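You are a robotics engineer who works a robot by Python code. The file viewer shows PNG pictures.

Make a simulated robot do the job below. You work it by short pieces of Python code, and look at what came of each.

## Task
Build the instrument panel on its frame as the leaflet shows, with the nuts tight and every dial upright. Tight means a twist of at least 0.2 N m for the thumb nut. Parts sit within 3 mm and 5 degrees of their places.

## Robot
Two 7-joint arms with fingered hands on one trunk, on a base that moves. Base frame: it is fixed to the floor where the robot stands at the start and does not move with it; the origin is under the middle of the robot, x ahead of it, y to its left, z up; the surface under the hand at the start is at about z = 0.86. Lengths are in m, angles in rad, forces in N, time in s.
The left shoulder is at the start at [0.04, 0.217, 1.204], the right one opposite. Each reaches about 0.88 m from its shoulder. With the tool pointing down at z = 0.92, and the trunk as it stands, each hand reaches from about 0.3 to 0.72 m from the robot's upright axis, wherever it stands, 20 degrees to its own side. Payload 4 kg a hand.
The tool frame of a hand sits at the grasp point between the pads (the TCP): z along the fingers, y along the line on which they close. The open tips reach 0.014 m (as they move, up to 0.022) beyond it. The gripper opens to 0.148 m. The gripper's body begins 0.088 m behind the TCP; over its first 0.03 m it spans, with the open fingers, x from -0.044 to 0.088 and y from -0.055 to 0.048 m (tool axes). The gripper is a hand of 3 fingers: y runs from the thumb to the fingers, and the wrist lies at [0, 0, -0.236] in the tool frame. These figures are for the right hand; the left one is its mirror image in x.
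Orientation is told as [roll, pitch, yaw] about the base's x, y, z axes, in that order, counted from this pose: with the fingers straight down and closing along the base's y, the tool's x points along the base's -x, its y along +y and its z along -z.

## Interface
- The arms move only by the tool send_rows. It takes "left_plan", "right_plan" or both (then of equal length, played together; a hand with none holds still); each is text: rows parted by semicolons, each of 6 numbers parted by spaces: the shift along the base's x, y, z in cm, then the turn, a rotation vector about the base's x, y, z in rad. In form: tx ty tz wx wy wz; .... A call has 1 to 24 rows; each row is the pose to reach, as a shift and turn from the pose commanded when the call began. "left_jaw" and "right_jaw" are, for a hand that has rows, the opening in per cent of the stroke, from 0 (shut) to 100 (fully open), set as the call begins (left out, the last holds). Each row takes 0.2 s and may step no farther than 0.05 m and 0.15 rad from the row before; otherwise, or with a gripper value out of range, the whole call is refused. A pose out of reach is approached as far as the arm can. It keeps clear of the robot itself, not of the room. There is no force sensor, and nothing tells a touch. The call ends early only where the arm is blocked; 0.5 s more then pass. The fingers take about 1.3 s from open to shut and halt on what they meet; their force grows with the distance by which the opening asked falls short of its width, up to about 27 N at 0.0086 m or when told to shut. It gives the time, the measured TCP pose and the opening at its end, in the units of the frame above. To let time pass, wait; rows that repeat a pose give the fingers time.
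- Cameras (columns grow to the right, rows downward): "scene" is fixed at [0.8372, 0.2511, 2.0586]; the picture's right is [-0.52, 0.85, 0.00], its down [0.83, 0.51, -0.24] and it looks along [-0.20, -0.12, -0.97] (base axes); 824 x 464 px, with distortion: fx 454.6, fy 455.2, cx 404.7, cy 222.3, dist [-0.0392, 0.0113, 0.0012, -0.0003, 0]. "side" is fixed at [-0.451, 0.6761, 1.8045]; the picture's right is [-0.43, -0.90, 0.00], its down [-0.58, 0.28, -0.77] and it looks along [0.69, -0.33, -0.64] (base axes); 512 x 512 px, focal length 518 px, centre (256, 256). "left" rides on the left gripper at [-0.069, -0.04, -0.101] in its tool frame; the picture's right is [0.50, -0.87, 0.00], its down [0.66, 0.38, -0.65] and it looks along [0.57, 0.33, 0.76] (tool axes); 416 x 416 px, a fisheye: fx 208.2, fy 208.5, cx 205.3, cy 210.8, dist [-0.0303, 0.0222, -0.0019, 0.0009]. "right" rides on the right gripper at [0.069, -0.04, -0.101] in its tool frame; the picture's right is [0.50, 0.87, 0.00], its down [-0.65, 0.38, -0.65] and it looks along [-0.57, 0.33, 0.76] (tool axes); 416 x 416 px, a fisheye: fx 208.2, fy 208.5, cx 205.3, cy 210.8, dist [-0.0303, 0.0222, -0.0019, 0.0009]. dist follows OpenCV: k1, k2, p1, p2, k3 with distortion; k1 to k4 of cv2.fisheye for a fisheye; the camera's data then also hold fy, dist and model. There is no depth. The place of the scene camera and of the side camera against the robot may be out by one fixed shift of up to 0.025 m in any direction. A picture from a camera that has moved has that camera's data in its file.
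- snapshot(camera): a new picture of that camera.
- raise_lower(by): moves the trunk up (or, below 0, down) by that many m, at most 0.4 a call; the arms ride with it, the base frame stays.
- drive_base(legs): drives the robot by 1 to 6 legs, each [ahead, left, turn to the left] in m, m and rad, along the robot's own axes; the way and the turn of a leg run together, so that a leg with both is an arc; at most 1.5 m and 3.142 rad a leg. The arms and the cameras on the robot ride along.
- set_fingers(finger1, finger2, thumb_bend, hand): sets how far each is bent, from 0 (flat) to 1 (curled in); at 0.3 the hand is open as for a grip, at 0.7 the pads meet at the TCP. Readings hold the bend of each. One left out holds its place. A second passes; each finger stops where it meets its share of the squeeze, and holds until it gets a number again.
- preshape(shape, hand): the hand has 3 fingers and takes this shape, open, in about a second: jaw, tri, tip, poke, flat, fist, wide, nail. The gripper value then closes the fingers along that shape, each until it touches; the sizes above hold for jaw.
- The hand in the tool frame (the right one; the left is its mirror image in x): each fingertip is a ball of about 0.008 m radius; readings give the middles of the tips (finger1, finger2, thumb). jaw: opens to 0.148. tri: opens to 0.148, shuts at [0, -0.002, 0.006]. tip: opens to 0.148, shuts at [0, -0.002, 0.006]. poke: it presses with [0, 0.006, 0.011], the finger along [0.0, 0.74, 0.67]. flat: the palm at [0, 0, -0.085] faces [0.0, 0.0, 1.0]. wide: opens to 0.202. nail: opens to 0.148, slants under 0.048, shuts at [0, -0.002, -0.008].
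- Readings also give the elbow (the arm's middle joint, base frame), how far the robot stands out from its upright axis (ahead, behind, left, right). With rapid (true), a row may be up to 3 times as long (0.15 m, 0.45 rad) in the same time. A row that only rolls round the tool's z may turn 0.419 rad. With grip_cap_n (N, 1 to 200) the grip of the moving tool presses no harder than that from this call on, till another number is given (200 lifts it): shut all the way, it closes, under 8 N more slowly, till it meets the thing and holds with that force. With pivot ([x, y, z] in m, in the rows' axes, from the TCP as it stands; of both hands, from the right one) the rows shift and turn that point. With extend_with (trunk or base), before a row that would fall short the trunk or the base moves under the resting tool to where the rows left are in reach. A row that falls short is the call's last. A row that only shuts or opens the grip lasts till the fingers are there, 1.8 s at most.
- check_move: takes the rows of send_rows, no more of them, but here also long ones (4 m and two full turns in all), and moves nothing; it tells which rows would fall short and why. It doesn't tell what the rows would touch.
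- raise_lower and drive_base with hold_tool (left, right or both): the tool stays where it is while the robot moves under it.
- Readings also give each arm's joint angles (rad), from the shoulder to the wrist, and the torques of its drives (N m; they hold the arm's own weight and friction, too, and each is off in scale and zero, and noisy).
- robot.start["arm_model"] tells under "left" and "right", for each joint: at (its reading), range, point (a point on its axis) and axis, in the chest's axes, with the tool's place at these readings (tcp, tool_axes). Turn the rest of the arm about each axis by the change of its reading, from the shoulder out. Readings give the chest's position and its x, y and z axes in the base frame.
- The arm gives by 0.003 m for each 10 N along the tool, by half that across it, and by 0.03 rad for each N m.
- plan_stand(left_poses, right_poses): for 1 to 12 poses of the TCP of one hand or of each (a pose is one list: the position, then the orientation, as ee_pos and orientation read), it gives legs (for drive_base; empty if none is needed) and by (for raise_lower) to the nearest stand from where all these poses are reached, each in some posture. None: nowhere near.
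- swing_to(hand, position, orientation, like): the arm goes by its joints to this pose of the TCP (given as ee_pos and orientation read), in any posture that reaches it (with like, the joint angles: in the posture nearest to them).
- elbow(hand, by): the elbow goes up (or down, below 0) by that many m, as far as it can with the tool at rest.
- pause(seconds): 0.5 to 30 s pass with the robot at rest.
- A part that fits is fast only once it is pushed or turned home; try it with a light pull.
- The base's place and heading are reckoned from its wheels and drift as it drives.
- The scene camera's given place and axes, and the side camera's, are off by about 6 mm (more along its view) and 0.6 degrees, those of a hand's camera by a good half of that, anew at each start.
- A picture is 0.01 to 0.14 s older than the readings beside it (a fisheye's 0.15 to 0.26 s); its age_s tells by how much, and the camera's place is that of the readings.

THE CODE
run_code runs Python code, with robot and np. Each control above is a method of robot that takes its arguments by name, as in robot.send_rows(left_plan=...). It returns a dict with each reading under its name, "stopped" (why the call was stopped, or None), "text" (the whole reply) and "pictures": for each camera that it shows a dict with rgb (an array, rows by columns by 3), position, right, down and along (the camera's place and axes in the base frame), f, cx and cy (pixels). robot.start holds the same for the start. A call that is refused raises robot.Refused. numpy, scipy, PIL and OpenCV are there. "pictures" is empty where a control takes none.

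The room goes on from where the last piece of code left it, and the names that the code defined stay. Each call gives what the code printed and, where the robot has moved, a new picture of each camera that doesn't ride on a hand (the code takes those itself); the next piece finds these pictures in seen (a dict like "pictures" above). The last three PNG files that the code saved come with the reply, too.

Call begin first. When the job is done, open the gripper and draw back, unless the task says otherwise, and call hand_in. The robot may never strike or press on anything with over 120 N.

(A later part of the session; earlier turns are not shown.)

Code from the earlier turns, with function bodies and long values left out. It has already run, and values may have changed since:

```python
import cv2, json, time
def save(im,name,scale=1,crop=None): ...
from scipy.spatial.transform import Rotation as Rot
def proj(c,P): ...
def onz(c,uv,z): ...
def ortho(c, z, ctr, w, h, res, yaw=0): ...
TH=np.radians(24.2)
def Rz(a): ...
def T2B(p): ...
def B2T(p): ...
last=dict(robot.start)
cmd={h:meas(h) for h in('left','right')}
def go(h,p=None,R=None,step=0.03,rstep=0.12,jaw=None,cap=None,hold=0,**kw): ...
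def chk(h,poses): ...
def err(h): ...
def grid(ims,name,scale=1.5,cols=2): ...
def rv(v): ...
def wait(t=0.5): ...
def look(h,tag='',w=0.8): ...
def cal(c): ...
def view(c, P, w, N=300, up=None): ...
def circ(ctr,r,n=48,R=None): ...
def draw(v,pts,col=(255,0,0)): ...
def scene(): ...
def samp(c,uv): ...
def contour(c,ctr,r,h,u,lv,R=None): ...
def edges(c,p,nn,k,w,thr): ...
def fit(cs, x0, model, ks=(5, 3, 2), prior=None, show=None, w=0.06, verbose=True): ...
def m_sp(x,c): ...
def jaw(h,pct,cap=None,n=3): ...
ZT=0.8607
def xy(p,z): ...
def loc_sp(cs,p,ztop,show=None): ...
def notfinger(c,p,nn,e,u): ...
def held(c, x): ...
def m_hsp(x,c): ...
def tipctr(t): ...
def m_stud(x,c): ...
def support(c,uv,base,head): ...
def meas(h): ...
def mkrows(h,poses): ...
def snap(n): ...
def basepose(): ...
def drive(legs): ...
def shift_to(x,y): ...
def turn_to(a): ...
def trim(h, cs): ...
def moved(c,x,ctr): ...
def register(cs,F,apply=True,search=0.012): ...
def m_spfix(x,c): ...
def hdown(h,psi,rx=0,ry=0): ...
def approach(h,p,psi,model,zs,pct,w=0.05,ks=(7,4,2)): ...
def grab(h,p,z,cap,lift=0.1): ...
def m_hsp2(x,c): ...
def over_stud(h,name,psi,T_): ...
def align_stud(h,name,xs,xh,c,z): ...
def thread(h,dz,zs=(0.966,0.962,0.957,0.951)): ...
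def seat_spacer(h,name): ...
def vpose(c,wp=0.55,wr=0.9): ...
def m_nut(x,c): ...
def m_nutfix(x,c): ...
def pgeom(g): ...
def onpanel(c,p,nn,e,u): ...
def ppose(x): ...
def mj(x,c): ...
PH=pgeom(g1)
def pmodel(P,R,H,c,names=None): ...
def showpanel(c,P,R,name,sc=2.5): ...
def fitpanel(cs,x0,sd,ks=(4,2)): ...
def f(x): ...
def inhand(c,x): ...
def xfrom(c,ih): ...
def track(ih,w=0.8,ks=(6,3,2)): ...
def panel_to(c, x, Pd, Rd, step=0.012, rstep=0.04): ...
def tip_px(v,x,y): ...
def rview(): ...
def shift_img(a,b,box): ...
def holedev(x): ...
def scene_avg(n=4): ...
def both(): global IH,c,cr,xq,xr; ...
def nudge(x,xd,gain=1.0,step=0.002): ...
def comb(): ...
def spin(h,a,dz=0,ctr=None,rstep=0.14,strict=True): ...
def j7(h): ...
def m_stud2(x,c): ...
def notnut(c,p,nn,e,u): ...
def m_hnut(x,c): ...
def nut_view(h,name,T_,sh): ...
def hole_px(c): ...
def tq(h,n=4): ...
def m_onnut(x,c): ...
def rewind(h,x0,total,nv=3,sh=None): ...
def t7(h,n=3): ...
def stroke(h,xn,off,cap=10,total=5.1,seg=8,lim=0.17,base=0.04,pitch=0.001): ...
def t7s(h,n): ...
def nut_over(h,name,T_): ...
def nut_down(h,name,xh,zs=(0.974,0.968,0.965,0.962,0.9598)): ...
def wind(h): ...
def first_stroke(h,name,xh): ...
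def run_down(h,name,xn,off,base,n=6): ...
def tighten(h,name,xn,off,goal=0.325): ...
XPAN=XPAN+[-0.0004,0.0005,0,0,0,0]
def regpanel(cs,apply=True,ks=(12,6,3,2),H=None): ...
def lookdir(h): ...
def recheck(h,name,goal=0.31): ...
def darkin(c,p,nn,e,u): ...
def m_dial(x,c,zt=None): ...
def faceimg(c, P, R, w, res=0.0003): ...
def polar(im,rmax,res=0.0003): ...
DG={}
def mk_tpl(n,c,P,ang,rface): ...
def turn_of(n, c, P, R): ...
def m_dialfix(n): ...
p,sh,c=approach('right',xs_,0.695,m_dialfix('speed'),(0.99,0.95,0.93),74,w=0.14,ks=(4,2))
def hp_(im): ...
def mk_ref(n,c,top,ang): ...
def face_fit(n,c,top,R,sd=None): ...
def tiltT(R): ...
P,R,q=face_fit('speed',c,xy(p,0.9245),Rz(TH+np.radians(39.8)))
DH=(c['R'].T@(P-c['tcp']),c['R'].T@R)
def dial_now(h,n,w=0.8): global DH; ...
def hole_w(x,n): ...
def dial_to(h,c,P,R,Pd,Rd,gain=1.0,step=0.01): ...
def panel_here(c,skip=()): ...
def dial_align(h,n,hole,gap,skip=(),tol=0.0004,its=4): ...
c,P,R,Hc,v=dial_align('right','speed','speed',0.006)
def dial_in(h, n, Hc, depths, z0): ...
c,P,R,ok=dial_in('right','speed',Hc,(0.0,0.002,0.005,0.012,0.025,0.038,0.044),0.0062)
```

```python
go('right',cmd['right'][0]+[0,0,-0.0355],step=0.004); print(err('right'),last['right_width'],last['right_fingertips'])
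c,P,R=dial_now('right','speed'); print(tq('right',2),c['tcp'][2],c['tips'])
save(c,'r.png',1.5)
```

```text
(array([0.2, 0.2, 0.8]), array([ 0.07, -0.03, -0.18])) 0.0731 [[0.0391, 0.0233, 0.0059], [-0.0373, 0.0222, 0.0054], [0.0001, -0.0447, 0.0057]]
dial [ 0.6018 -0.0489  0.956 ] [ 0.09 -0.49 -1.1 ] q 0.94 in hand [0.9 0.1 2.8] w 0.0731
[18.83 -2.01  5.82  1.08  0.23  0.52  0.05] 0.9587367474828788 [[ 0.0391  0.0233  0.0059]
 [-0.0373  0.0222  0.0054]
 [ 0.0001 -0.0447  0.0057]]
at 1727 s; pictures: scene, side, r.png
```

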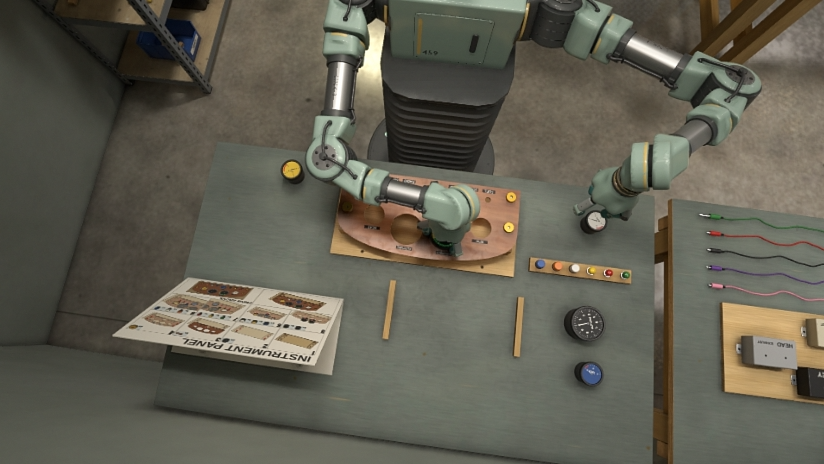

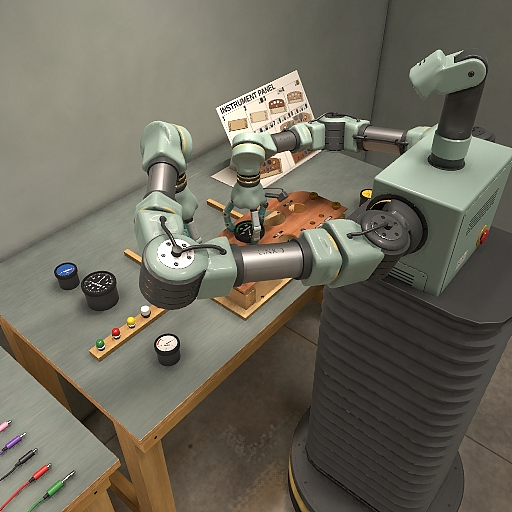

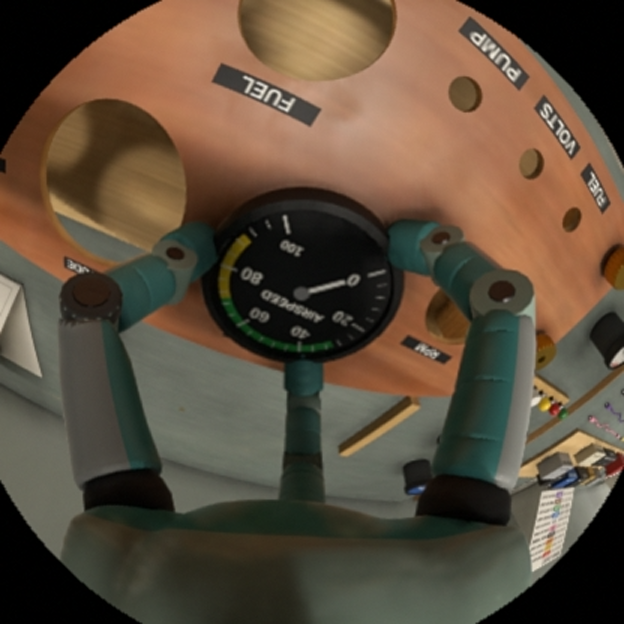

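```python
spin('right',np.radians(1.0),ctr=P); go('right',cmd['right'][0]+[0,0,-0.002],step=0.001); c,P,R=dial_now('right','speed'); print(tq('right',2),c['tcp'][2])
jaw('right',68,n=4)
def dial_free(h,n,P,R,skip=(),hole=None):
    c=cal(look(h)); P,R,q=face_fit(n,c,P,R); xp=panel_here(c,skip); Hc,HR=hole_w(xp,hole or n)
    print('dial to hole',(B2T(P-Hc)*1e3).round(2),tiltT(Rz(TH)@Rz(TH+xp[5]).T@R),'q',round(q,2)); return c,P,R
c,P,R=dial_free('right','speed',P,R,('speed',))
go('right',cmd['right'][0]+[0,0,0.025],step=0.01); c,P,R=dial_free('right','speed',P,R,('speed',))
save(c,'r.png',1.5)
```

```text
dial [ 0.6019 -0.0492  0.9515] [-0.05 -0.56 -2.22] q 0.94 in hand [1.3 0.2 5. ] w 0.0733
[18.66 -2.58  6.    1.02  0.11  0.2   0.08] 0.9565069270578859
fit n 113 med 0.14 inl 0.97
dial to hole [-0.45 -0.46  9.16] [-0.1   0.02 -2.62] q 0.94
fit n 126 med 0.12 inl 0.95
dial to hole [-0.35 -0.42  8.93] [-0.25  0.11 -2.65] q 0.94
at 1734 s; pictures: scene, side, r.png
```

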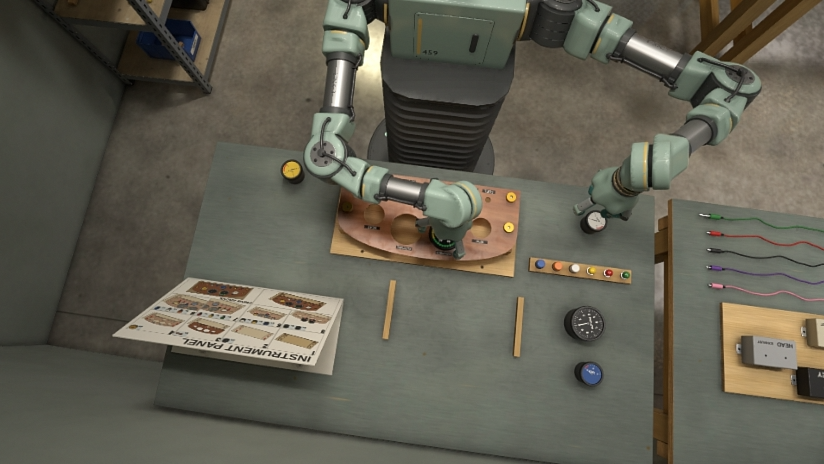

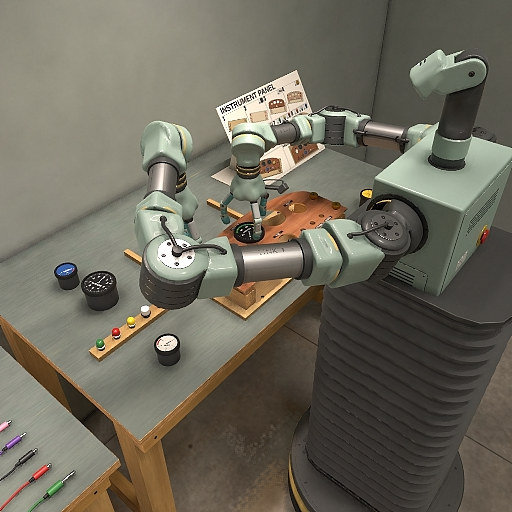

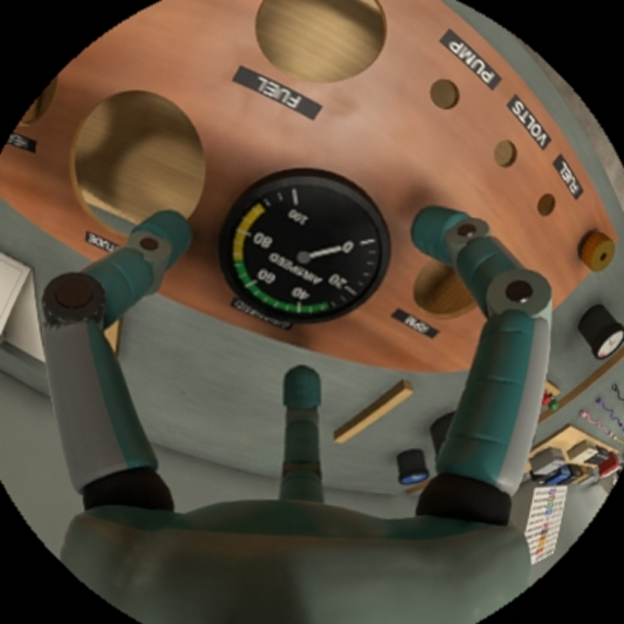

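```python
def pct_for(rho): return (rho-0.008)*2/0.148*100
jaw('right',pct_for(0.0395),n=4); wait(); print(tipctr(last['right_fingertips']))
p0=xy(P,0)-xy(c['tcp']-cmd['right'][0],0)*0.5
go('right',xy(p0,0.969),step=0.004); t0=tq('right',3)
for z in(0.9655,0.964,0.9625):
    go('right',xy(p0,z),step=0.001); t=tq('right',3); print(z,(t-t0).round(2).tolist(),err('right')[0],tipctr(last['right_fingertips']))
c,P,R=dial_free('right','speed',P,R,('speed',))
spin('right',np.radians(2.6),ctr=P,rstep=0.02); c,P,R=dial_free('right','speed',P,R,('speed',)); print((tq('right',3)-t0).round(2))
save(c,'r.png',1.5)
```

```text
(array([-0.0005561 , -0.00032742]), np.float64(0.039584130400838836), np.float64(0.0061333333333333335))
0.9655 [-2.11, 0.44, -1.25, 0.03, 0.08, 0.13, -0.01] [ 0.4 -1.   2.7] (array([-0.00081767, -0.00048146]), np.float64(0.039437338191235925), np.float64(0.005999999999999999))
0.964 [-3.44, -0.38, -2.0, 0.13, 0.16, 0.0, -0.06] [ 0.8 -1.2  3.9] (array([-0.00035423, -0.00046745]), np.float64(0.03983513696103305), np.float64(0.0057666666666666665))
0.9625 [-3.69, -0.05, -2.87, 0.08, 0.15, -0.12, -0.01] [ 1.2 -1.5  5.3] (array([ 0.00046215, -0.0010948 ]), np.float64(0.03920687050622278), np.float64(0.0063))
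fit n 117 med 0.14 inl 0.94
dial to hole [0.31 0.1  9.12] [-0.13  0.04 -2.59] q 0.92
fit n 112 med 0.11 inl 0.92
dial to hole [0.31 0.13 9.46] [-0.08  0.06 -2.68] q 0.92
[-4.53  0.39 -3.26  0.14  0.17  0.37 -0.1 ]
at 1750 s; pictures: scene, side, r.png
```

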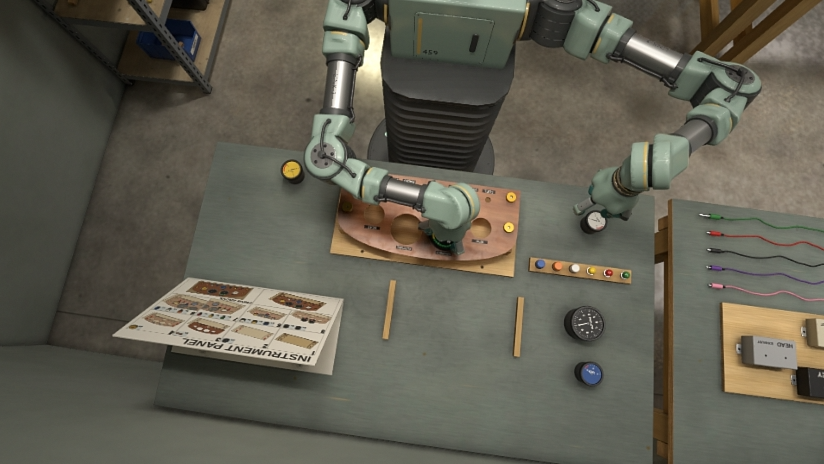

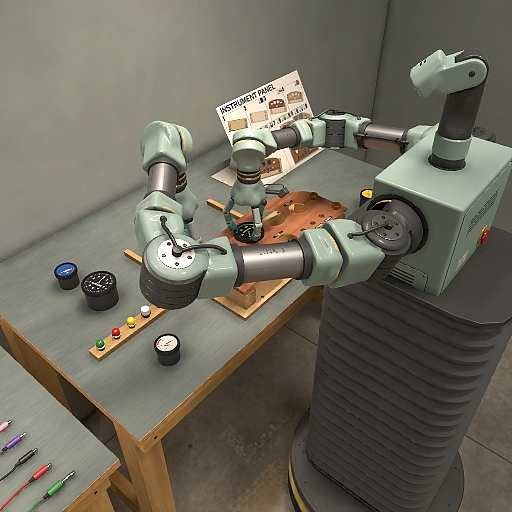

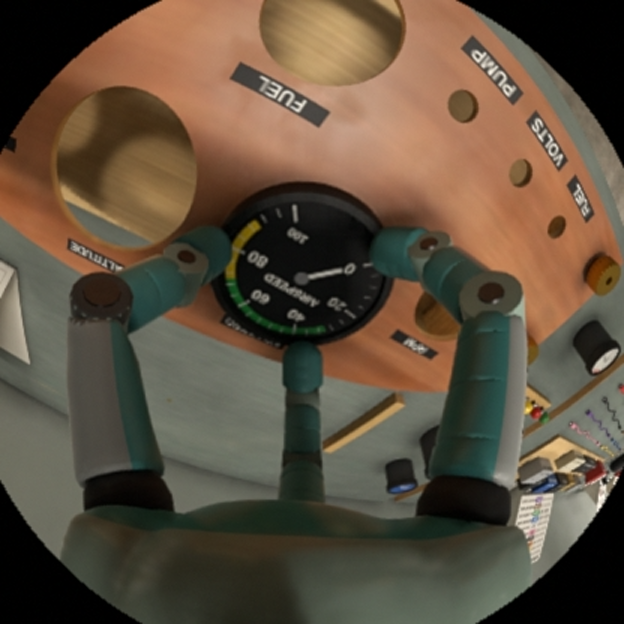

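```python
for i in range(5):
    spin('right',np.radians(1.5),ctr=P,rstep=0.02); c,P,R=dial_free('right','speed',P,R,('speed',)); t=tq('right',3)-t0; print(t.round(2).tolist())
    if tiltT(R)[2]>-0.9 or abs(t[6])>0.35: break
```

```text
fit n 108 med 0.15 inl 0.95
dial to hole [0.4  0.21 9.26] [-0.   -0.15 -2.53] q 0.92
[-4.18, 0.93, -3.13, -0.39, -0.08, 0.13, -0.15]
fit n 109 med 0.13 inl 0.96
dial to hole [0.31 0.24 9.16] [-0.15 -0.15 -2.44] q 0.91
[-4.29, 1.02, -3.77, -0.43, -0.27, 0.15, -0.16]
fit n 107 med 0.12 inl 0.97
dial to hole [0.39 0.3  8.86] [-0.28 -0.04 -2.44] q 0.91
[-4.58, 1.37, -3.57, -0.67, -0.22, 0.15, -0.07]
fit n 108 med 0.14 inl 0.96
dial to hole [0.36 0.22 9.12] [-0.2   0.07 -2.43] q 0.91
[-4.45, 0.91, -3.58, -0.13, -0.06, 0.11, -0.09]
fit n 109 med 0.14 inl 0.97
dial to hole [0.24 0.24 9.24] [-0.22  0.   -2.16] q 0.9
[-5.01, 1.13, -3.55, -0.3, 0.03, 0.13, -0.17]
at 1766 s; pictures: scene, side
```

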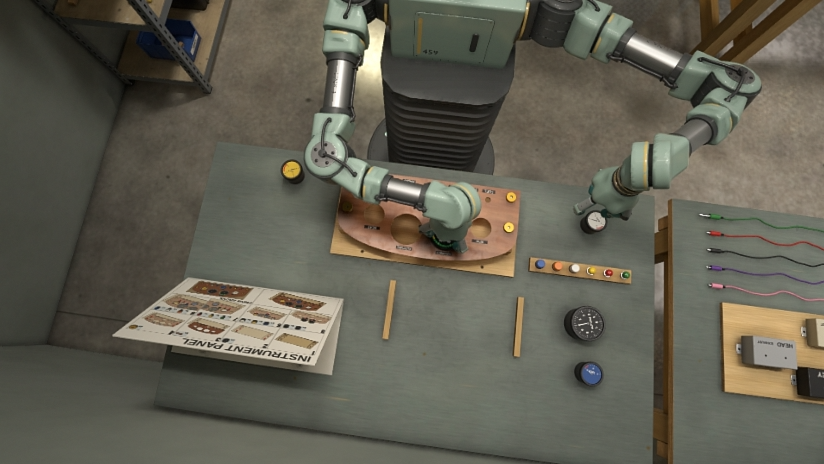

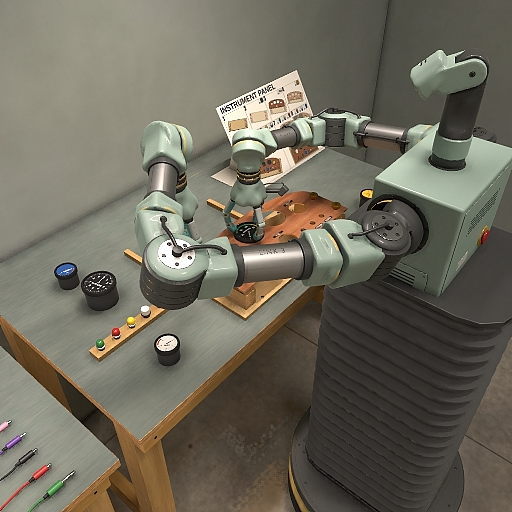

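```python
go('right',xy(cmd['right'][0],0.975),step=0.004); jaw('right',68,n=4)
c,P,R=dial_free('right','speed',P,R,('speed',))
go('right',xy(P,0.962)-xy(c['tcp']-cmd['right'][0],0)*0.5,hdown('right',0),step=0.004); t0=tq('right',3)
go('right',xy(cmd['right'][0],0.959),step=0.001); print((tq('right',3)-t0).round(2).tolist(),err('right')[0])
jaw('right',0,cap=8,n=4); c,P,R=dial_free('right','speed',P,R,('speed',)); print(last['right_width'],c['tips'].tolist(),(tq('right',3)-t0).round(2).tolist())
for i in range(5):
    spin('right',np.radians(1.0),ctr=P,rstep=0.02); c,P,R=dial_free('right','speed',P,R,('speed',)); t=tq('right',2)-t0; print(last['right_width'],t.round(2).tolist())
    if tiltT(R)[2]>-0.7 or abs(t[6])>0.3: break
save(c,'r.png',1.5)
```

```text
fit n 119 med 0.13 inl 0.98
dial to hole [0.24 0.22 9.2 ] [-0.23 -0.08 -1.96] q 0.9
[0.2, 0.08, 0.11, -0.12, 0.04, -0.04, 0.01] [ 0.8 -1.2  0.8]
fit n 108 med 0.15 inl 0.94
dial to hole [0.25 0.09 9.25] [-0.05 -0.04 -1.91] q 0.94
0.0804 [[0.0415, 0.0231, 0.0057], [-0.041, 0.0232, 0.006], [-0.0001, -0.0489, 0.0056]] [0.1, 0.3, -0.1, -0.3, -0.04, 0.1, 0.03]
fit n 106 med 0.16 inl 0.98
dial to hole [0.25 0.03 9.39] [-0.15  0.02 -1.97] q 0.94
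0.0803 [-0.26, -0.46, -0.11, -0.1, -0.07, -0.13, -0.12]
fit n 108 med 0.13 inl 0.96
dial to hole [0.31 0.14 9.33] [-0.1  -0.01 -1.55] q 0.94
0.0802 [-0.35, -0.02, -0.44, 0.61, 0.28, 0.13, -0.18]
fit n 110 med 0.15 inl 0.94
dial to hole [0.29 0.08 9.42] [-0.03 -0.05 -0.55] q 0.93
0.0801 [-0.37, 0.0, -0.24, 0.58, 0.12, 0.0, -0.16]
at 1787 s; pictures: scene, side, r.png
```

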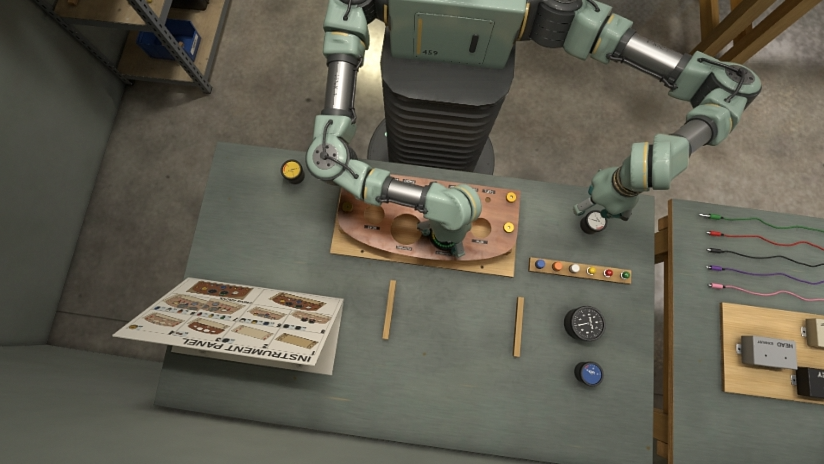

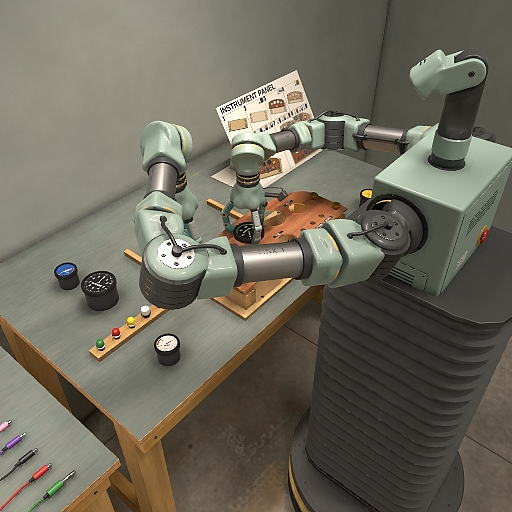

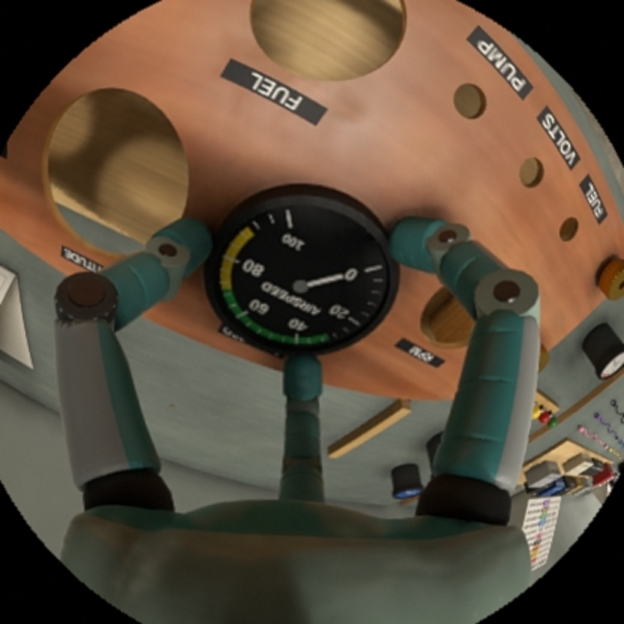

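```python
spin('right',np.radians(0.5),ctr=P,rstep=0.005)
c,P,R=dial_free('right','speed',P,R,('speed',))
jaw('right',68,n=4); go('right',cmd['right'][0]+[0,0,0.012],step=0.004); go('right',cmd['right'][0]+[0,0,0.03],step=0.01)
c,P,R=dial_free('right','speed',P,R,('speed',))
grid([ortho(c,P[2]-0.001,P,0.11,0.11,0.00018,TH),cv2.resize(c['rgb'],(611,611))],'a.png',1)
```

```text
fit n 107 med 0.15 inl 0.96
dial to hole [0.27 0.06 9.4 ] [-0.03 -0.03  0.29] q 0.93
fit n 123 med 0.14 inl 0.97
dial to hole [0.27 0.07 8.9 ] [-0.14 -0.12  0.47] q 0.93
at 1793 s; pictures: scene, side, a.png
```

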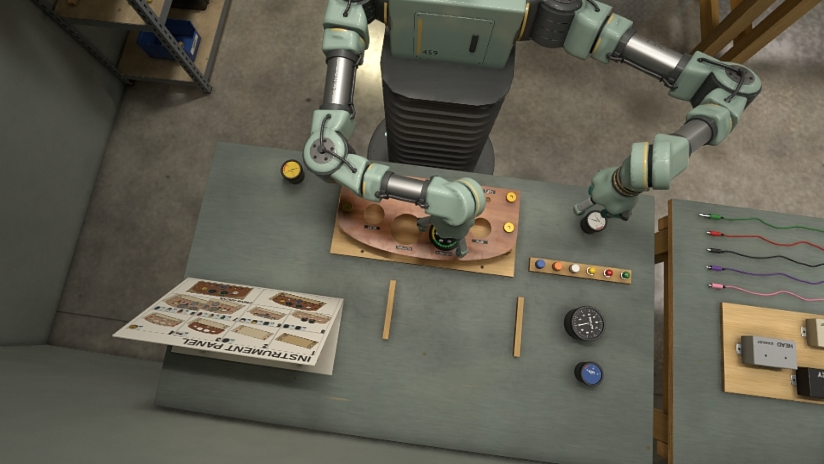

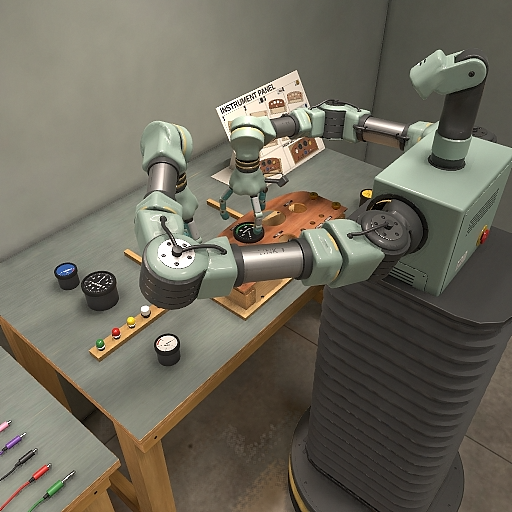

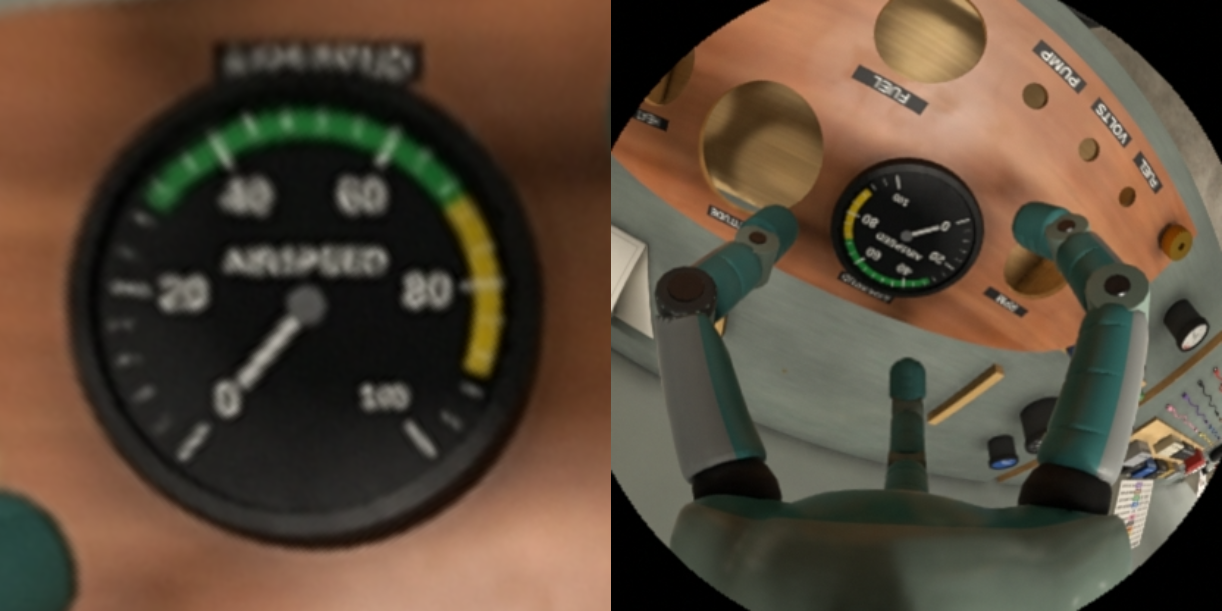

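```python
go('right',cmd['right'][0]+[0,0,0.12],jaw=40)
go('right',T2B([0.46,-0.37,1.13]),hdown('right',0.0))
print(B2T(np.array(last['right_elbow'])),last['stands out'])
sc=scene_avg() if 'scene_avg' in globals() else snap('scene')
for px in [(207,90),(122,82),(705,50),(720,72),(215,143),(158,405),(120,90),(0,335)]:
    print(px,B2T(onz(sc,px,0.0)).round(3))
```

```text
[ 0.36174522 -0.61119987  1.2688    ] [0.473, 0.276, 0.602, 0.587]
(207, 90) [-0.184 -1.256  0.   ]
(122, 82) [-0.176 -1.704  0.   ]
(705, 50) [-0.765  1.273  0.   ]
(720, 72) [-0.645  1.348  0.   ]
(215, 143) [ 0.092 -1.15   0.   ]
(158, 405) [ 1.307 -1.13   0.   ]
(120, 90) [-0.131 -1.701  0.   ]
(0, 335) [ 1.118 -1.917  0.   ]
at 1798 s; pictures: scene, side
```

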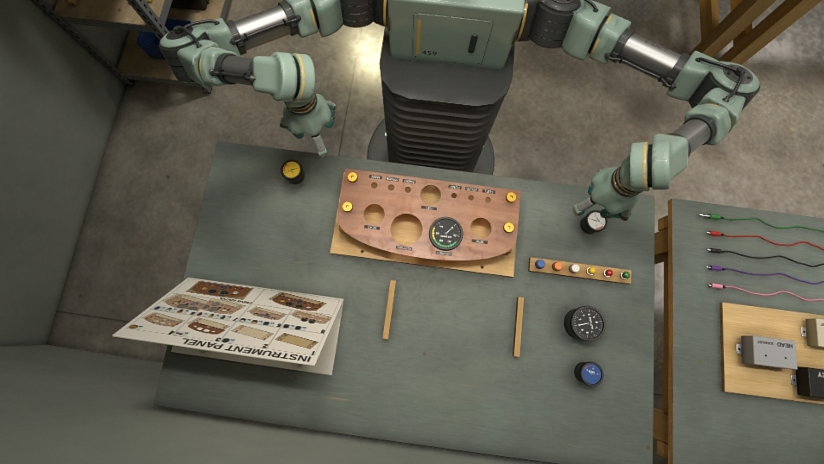

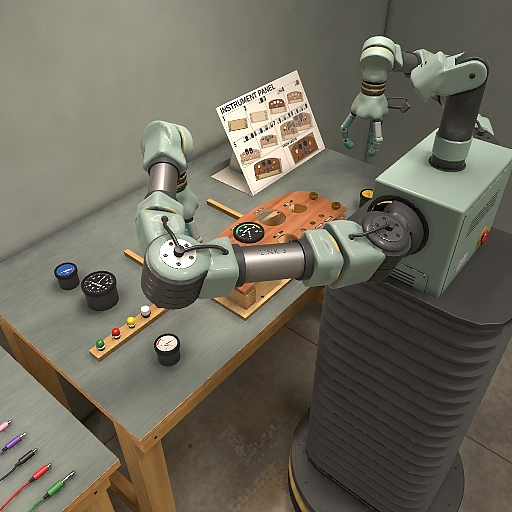

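```python
turn_to(-40); shift_to(0.135,0.13)
print(B2T(cmd['left'][0]),B2T(cmd['right'][0]),j7('left'))
for psi in (-0.6,):
    print(chk('left',[(T2B([0.56,-0.03,1.12]),hdown('left',psi)),(T2B([0.56,-0.1,1.06]),hdown('left',psi))]))
x=B2T(cmd['left'][1][:,1]); print(np.arctan2(x[1],x[0]))
```

```text
base [ 0.117 -0.102] -40.4
base [0.136 0.129] -40.6
[0.68328495 0.12003788 1.1199    ] [ 0.21682876 -0.29798331  1.1305    ] 1.072
every row is in reach
left fingertips at the last pose, as now bent (base frame): [[0.52, 0.132, 1.054], [0.568, 0.123, 1.054], [0.551, 0.17, 1.054]]
-2.8141984907665365
at 1804 s; pictures: scene, side
```

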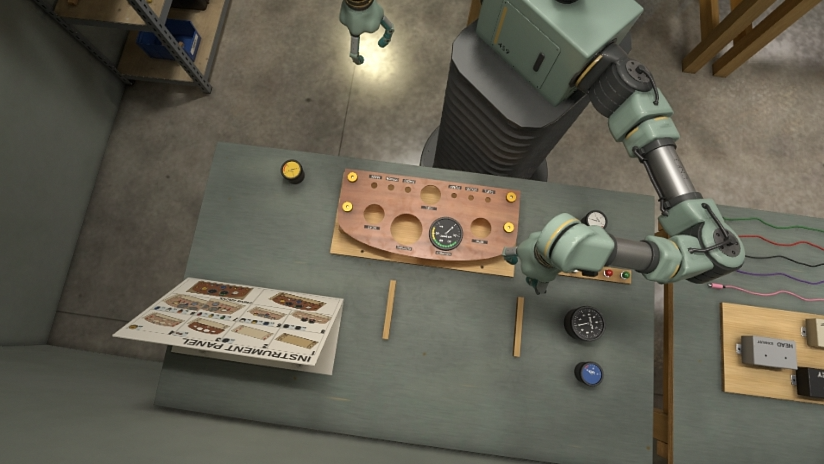

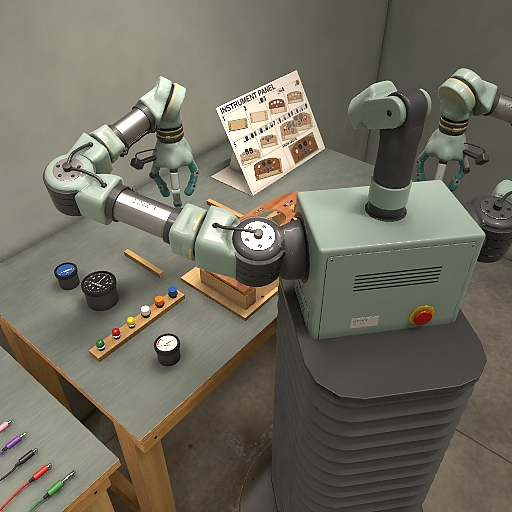

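```python
FILLED={'speed'}
def fitpanel(cs,x0,sd,ks=(4,2)):
    names=[k for k in PH if k not in FILLED and (k[0]!='h' or k=='heat')]
    return fit(cs,x0,lambda x,c:pmodel(*ppose(x),PH,c,names),ks=ks,prior=lambda x:(x-x0)/np.array(sd))
print(list(PH))
cs=[]
for p,psi in [((0.54,-0.07),-1.0),((0.54,-0.13),-0.5),((0.53,-0.15),0.0)]:
    go('left',T2B([*p,1.07]),hdown('left',psi),jaw=100); cs.append(look('left')); print(j7('left'))
trim('left',cs); x=regpanel(cs,False)
ims=[]
for c in cs:
    d=cal(c); d['rgb']=d['rgb'].copy(); P_,R_=ppose(x)
    for k,hh in PH.items(): draw(d,circ(P_+R_@[hh[0],hh[1],0],hh[2],R=R_))
    ims.append(d)
grid(ims,'a.png',1.4,3)
```

```text
['hLN', 'hLF', 'hRN', 'hRF', 'fuel', 'speed', 'alt', 'rpm', 'heat', 'k1', 'k6', 'k2', 'k5', 'k3', 'k4']
1.974
2.367
2.82
trim left [-1.2 -0.2  0.2] [-1.2  4.4 -3.3]
fit n 203 med 0.15 inl 0.98
[ 0.1  0.9 -1.8  0.1  0.9  6. ]
fit n 201 med 0.15 inl 0.98
[-0.7  0.4 -1.1 -0.2  1.9  7. ]
fit n 207 med 0.11 inl 0.98
[-0.1  1.1 -0.8 -0.1  2.1  7.9]
at 1813 s; pictures: scene, side, a.png
```

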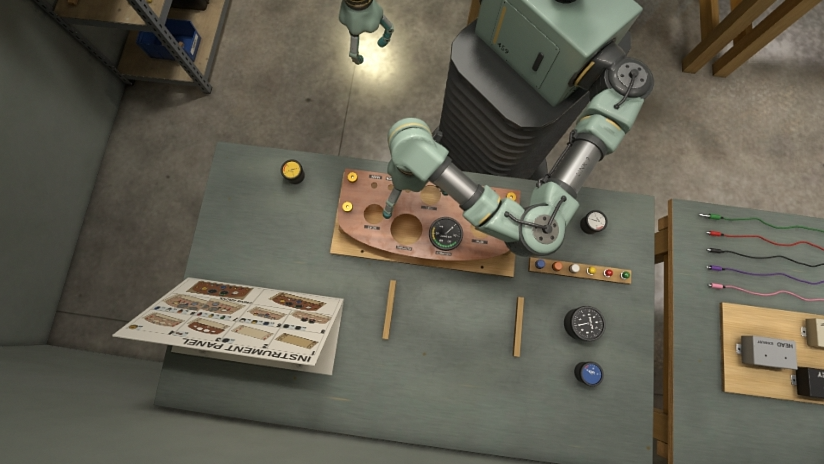

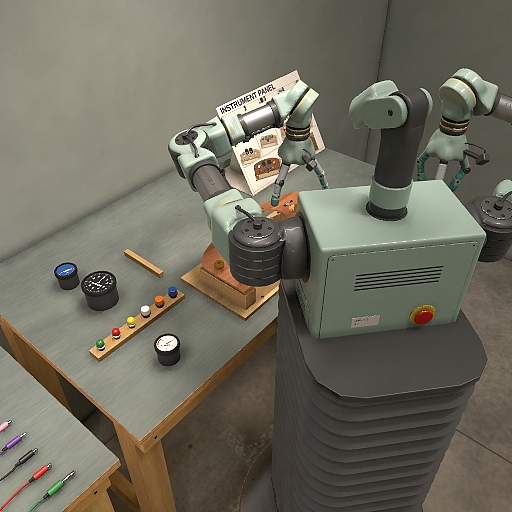

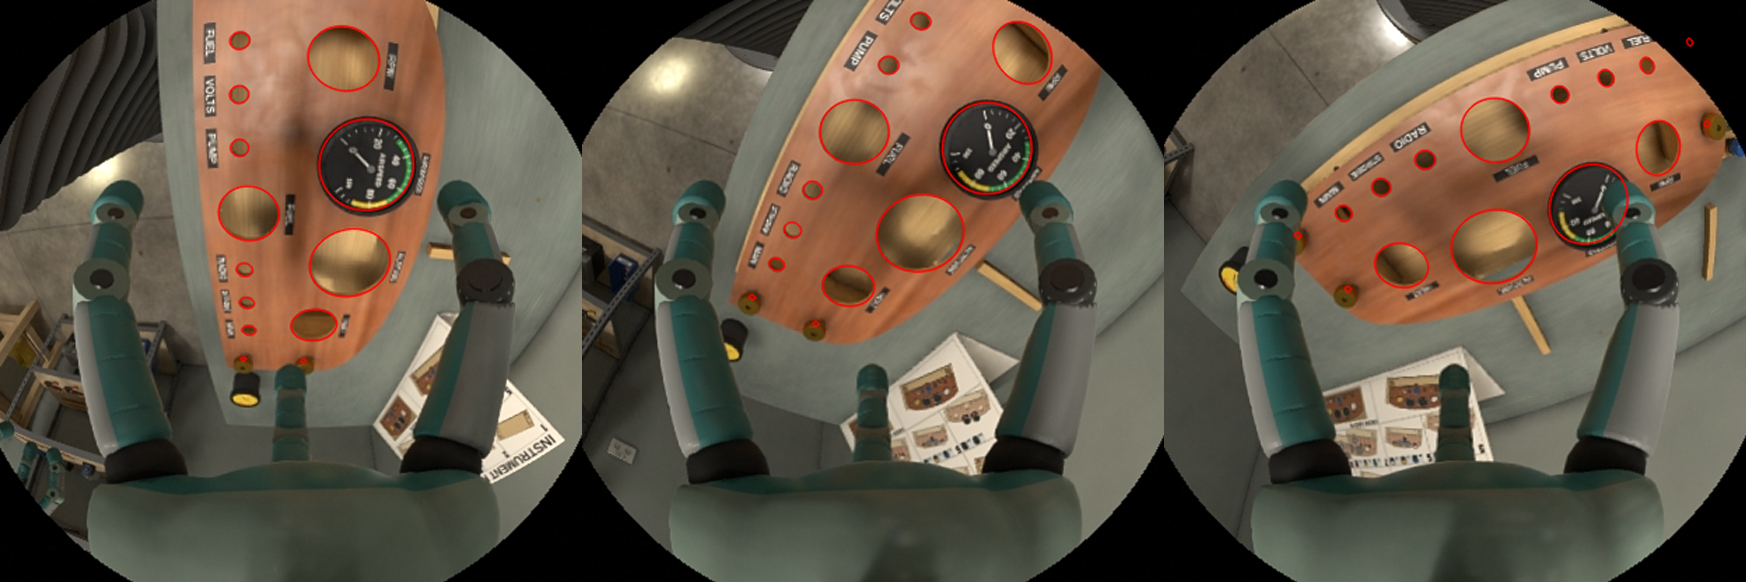

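```python
x=regpanel(cs,True)
go('left',T2B([0.62,0.1,1.10]),hdown('left',-1.0))
go('left',T2B([0.776,0.328,1.04]),hdown('left',-1.0)); c=cal(look('left')); print(j7('left'))
DG['alt']={k:v for k,v in DG['speed'].items() if k!='ref'}; DG['alt']['hb']=0.0093
sh=[]; p=fit([c],T2B([0.776,0.328,0])[:2],m_dialfix('alt'),ks=(9,5,2),show=sh,w=0.14); print(B2T(xy(p,0)))
top=xy(p,ZT+DG['alt']['H'])
grid([ortho(c,top[2]-0.001,top,0.11,0.11,0.11/600,TH),cv2.resize(sh[0]['rgb'],(600,600)),cv2.resize(c['rgb'],(600,600))],'a.png',1,3)
```

```text
fit n 203 med 0.15 inl 0.98
[ 0.1  0.9 -1.8  0.1  0.9  6. ]
fit n 201 med 0.15 inl 0.98
[-0.7  0.4 -1.1 -0.2  1.9  7. ]
fit n 207 med 0.11 inl 0.98
[-0.1  1.1 -0.8 -0.1  2.1  7.9]
0.703
fit n 106 med 0.16 inl 0.88
[0.77403355 0.32712972 0.        ]
at 1820 s; pictures: scene, side, a.png
```

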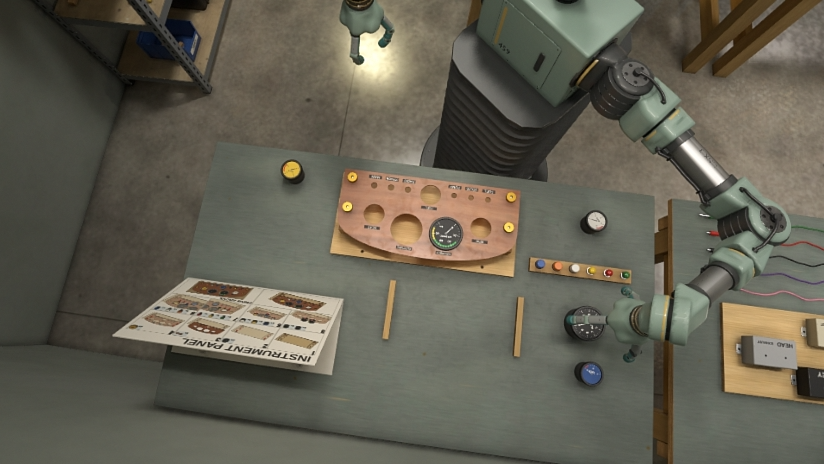

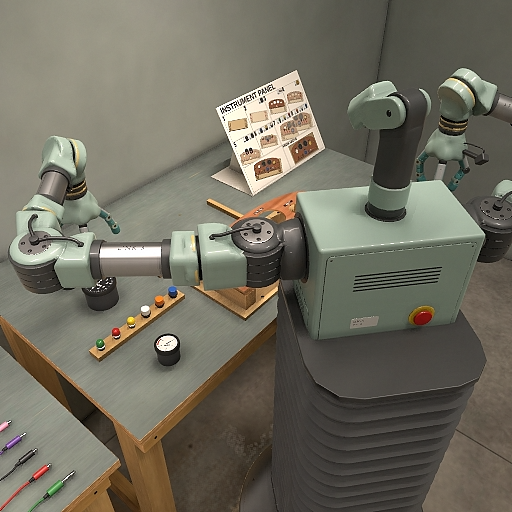

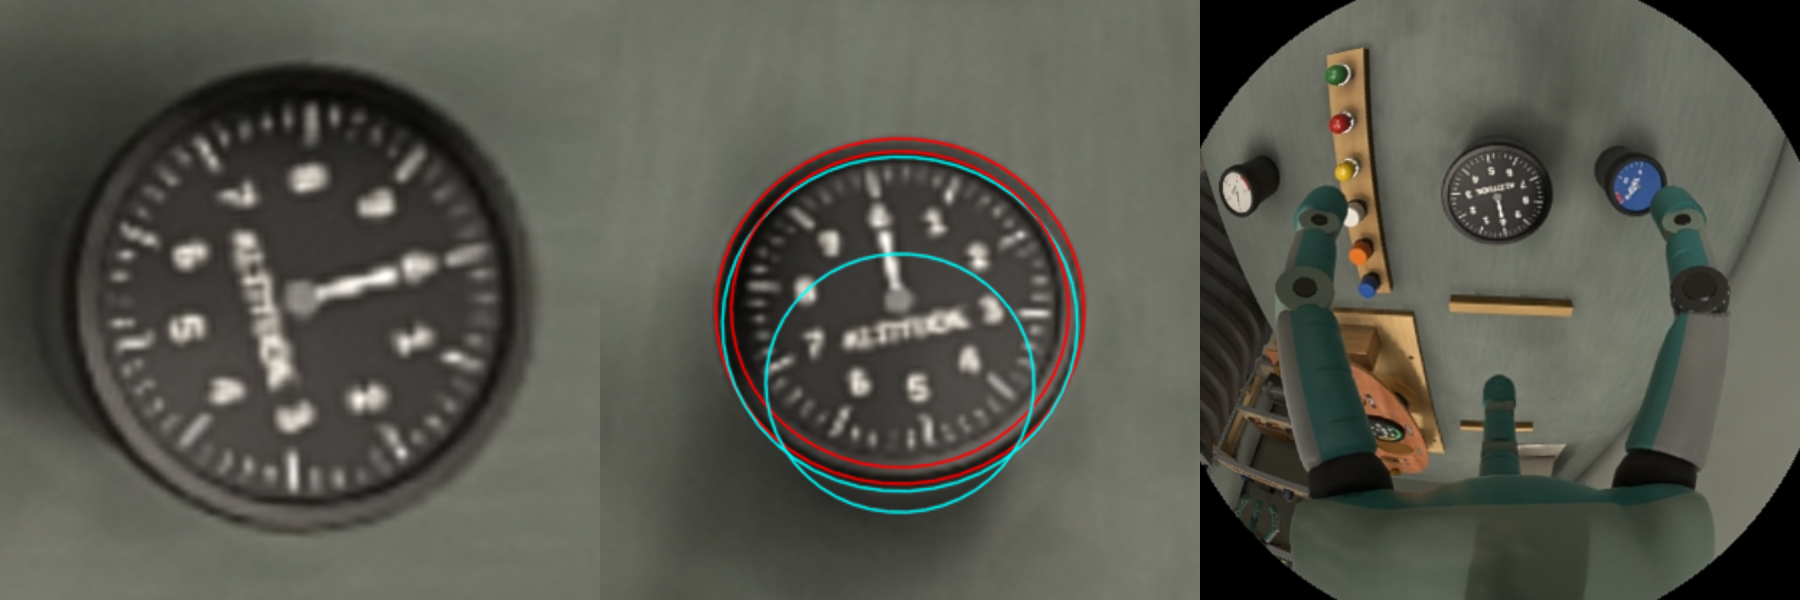

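```python
psi=np.radians(-135.6)
p,sh,c=approach('left',p,psi,m_dialfix('alt'),[1.02,0.97,0.945],74,w=0.14,ks=(5,3,2))
top=xy(p,ZT+DG['alt']['H']); print(j7('left'),last['left_width'])
def ticks(c,top,dz,r0,r1,R=None):
    R=Rz(TH) if R is None else R
    a=np.radians(np.arange(0,360,0.25)); rr=np.linspace(r0,r1,8)
    Pp=top-R[:,2]*dz+(np.stack([np.cos(a)[None]*rr[:,None],np.sin(a)[None]*rr[:,None],0*a[None]*rr[:,None]],-1))@R.T
    uv=proj(c,Pp).astype(np.float32); return a,cv2.remap(c['rgb'],uv[...,0],uv[...,1],cv2.INTER_CUBIC).astype(float).mean((0,2))
a,s=ticks(c,top,0.0012,0.028,0.031)
for k in (10,20,50): z=(s*np.exp(1j*k*a)).sum(); print(k,np.degrees(np.angle(z))/k,360/k,abs(z)/len(a))
grid([ortho(c,top[2]-0.0012,top,0.11,0.11,0.11/600,TH+np.radians(-75.6)),cv2.resize(sh[-1]['rgb'],(600,600)),cv2.resize(c['rgb'],(600,600))],'a.png',1,3)
```

```text
fit n 65 med 0.68 inl 0.49
1.02 [0.7783 0.3302] [-0.7  0.3  0.6]
fit n 78 med 0.64 inl 0.45
0.97 [0.7776 0.3302] [-0.1  0.3 -0.8]
fit n 65 med 0.86 inl 0.43
0.945 [0.7776 0.33  ] [ 0.4  1.6 -1.5]
-0.461 0.1078
10 -0.9646199658866873 36.0 1.4965951053119149
20 4.956317056806484 18.0 1.8411047860000191
50 -3.23288461315464 7.2 1.7607744656403217
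at 1829 s; pictures: scene, side, a.png
```

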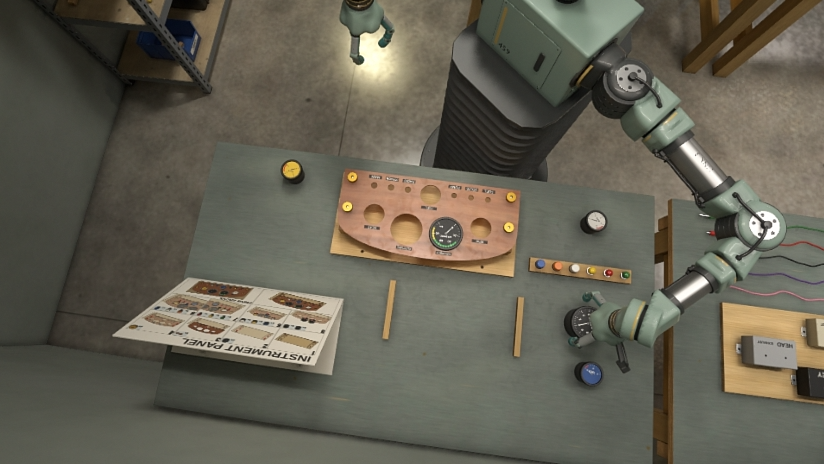

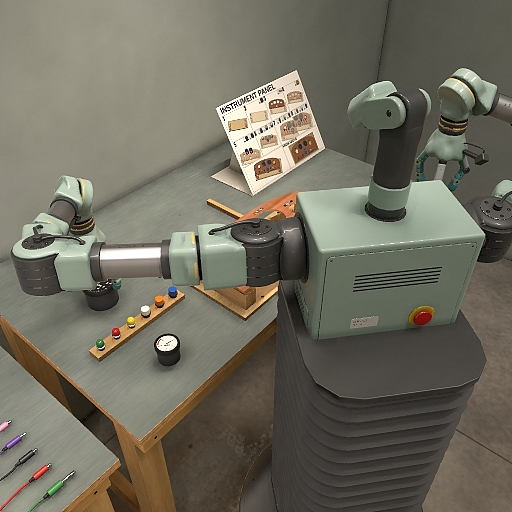

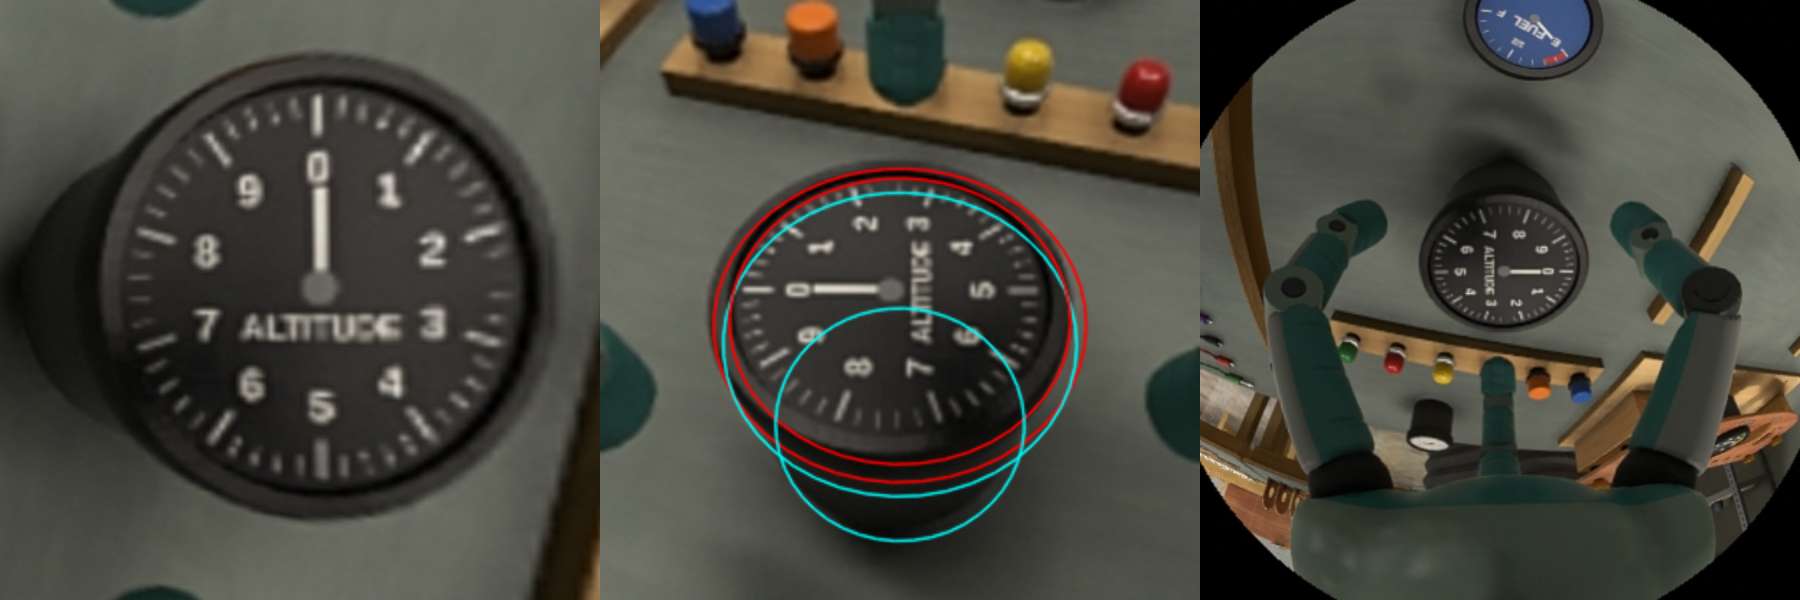

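```python
a0=TH+np.radians(-75.6); f_=np.array([np.cos(a0),np.sin(a0)]); r_=np.array([np.sin(a0),-np.cos(a0)])
p=p+r_*0.0036+f_*0.0023; print(B2T(xy(p,0)))
p=fit([c],p,m_dialfix('alt'),ks=(3,2)); print(B2T(xy(p,0)))
go('left',xy(p,0.945),step=0.003); c=cal(look('left')); sh=[]
p=fit([c],p,m_dialfix('alt'),ks=(3,2),show=sh,w=0.14); print(B2T(xy(p,0)),err('left'))
x=fit([c],np.r_[p,ZT+0.0638,0.0429,0.0093,0.0393],m_dial,ks=(2,2),prior=lambda x:(x[3:]-[0.0429,0.0093,0.0393])/0.0005); print(B2T(x[:3]),x[3:])
top=xy(p,ZT+DG['alt']['H'])
a,s=ticks(c,top,0.0012,0.028,0.031)
for k in (10,20,50): z=(s*np.exp(1j*k*a)).sum(); print(k,np.degrees(np.angle(z))/k,360/k,abs(z)/len(a))
grid([ortho(c,top[2]-0.0012,top,0.11,0.11,0.11/600,TH+np.radians(-75.6)),cv2.resize(sh[-1]['rgb'],(600,600)),cv2.resize(c['rgb'],(600,600))],'a.png',1,3)
```

```text
[0.77465957 0.32686529 0.        ]
fit n 81 med 0.3 inl 0.72
[0.77494442 0.32680681 0.        ]
fit n 83 med 0.28 inl 0.88
[0.77448195 0.32685667 0.        ] (array([ 0.4,  1.4, -0.5]), array([0.1 , 0.27, 0.19]))
fit n 84 med 0.14 inl 0.98
[0.77409429 0.32677454 0.92416169] [0.04279609 0.00927984 0.03983907]
10 -3.0906406806193107 36.0 7.551859475332183
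20 -3.028263078656045 18.0 7.341104413207158
50 -3.063341497337888 7.2 5.551780085397605
at 1830 s; pictures: scene, side, a.png
```

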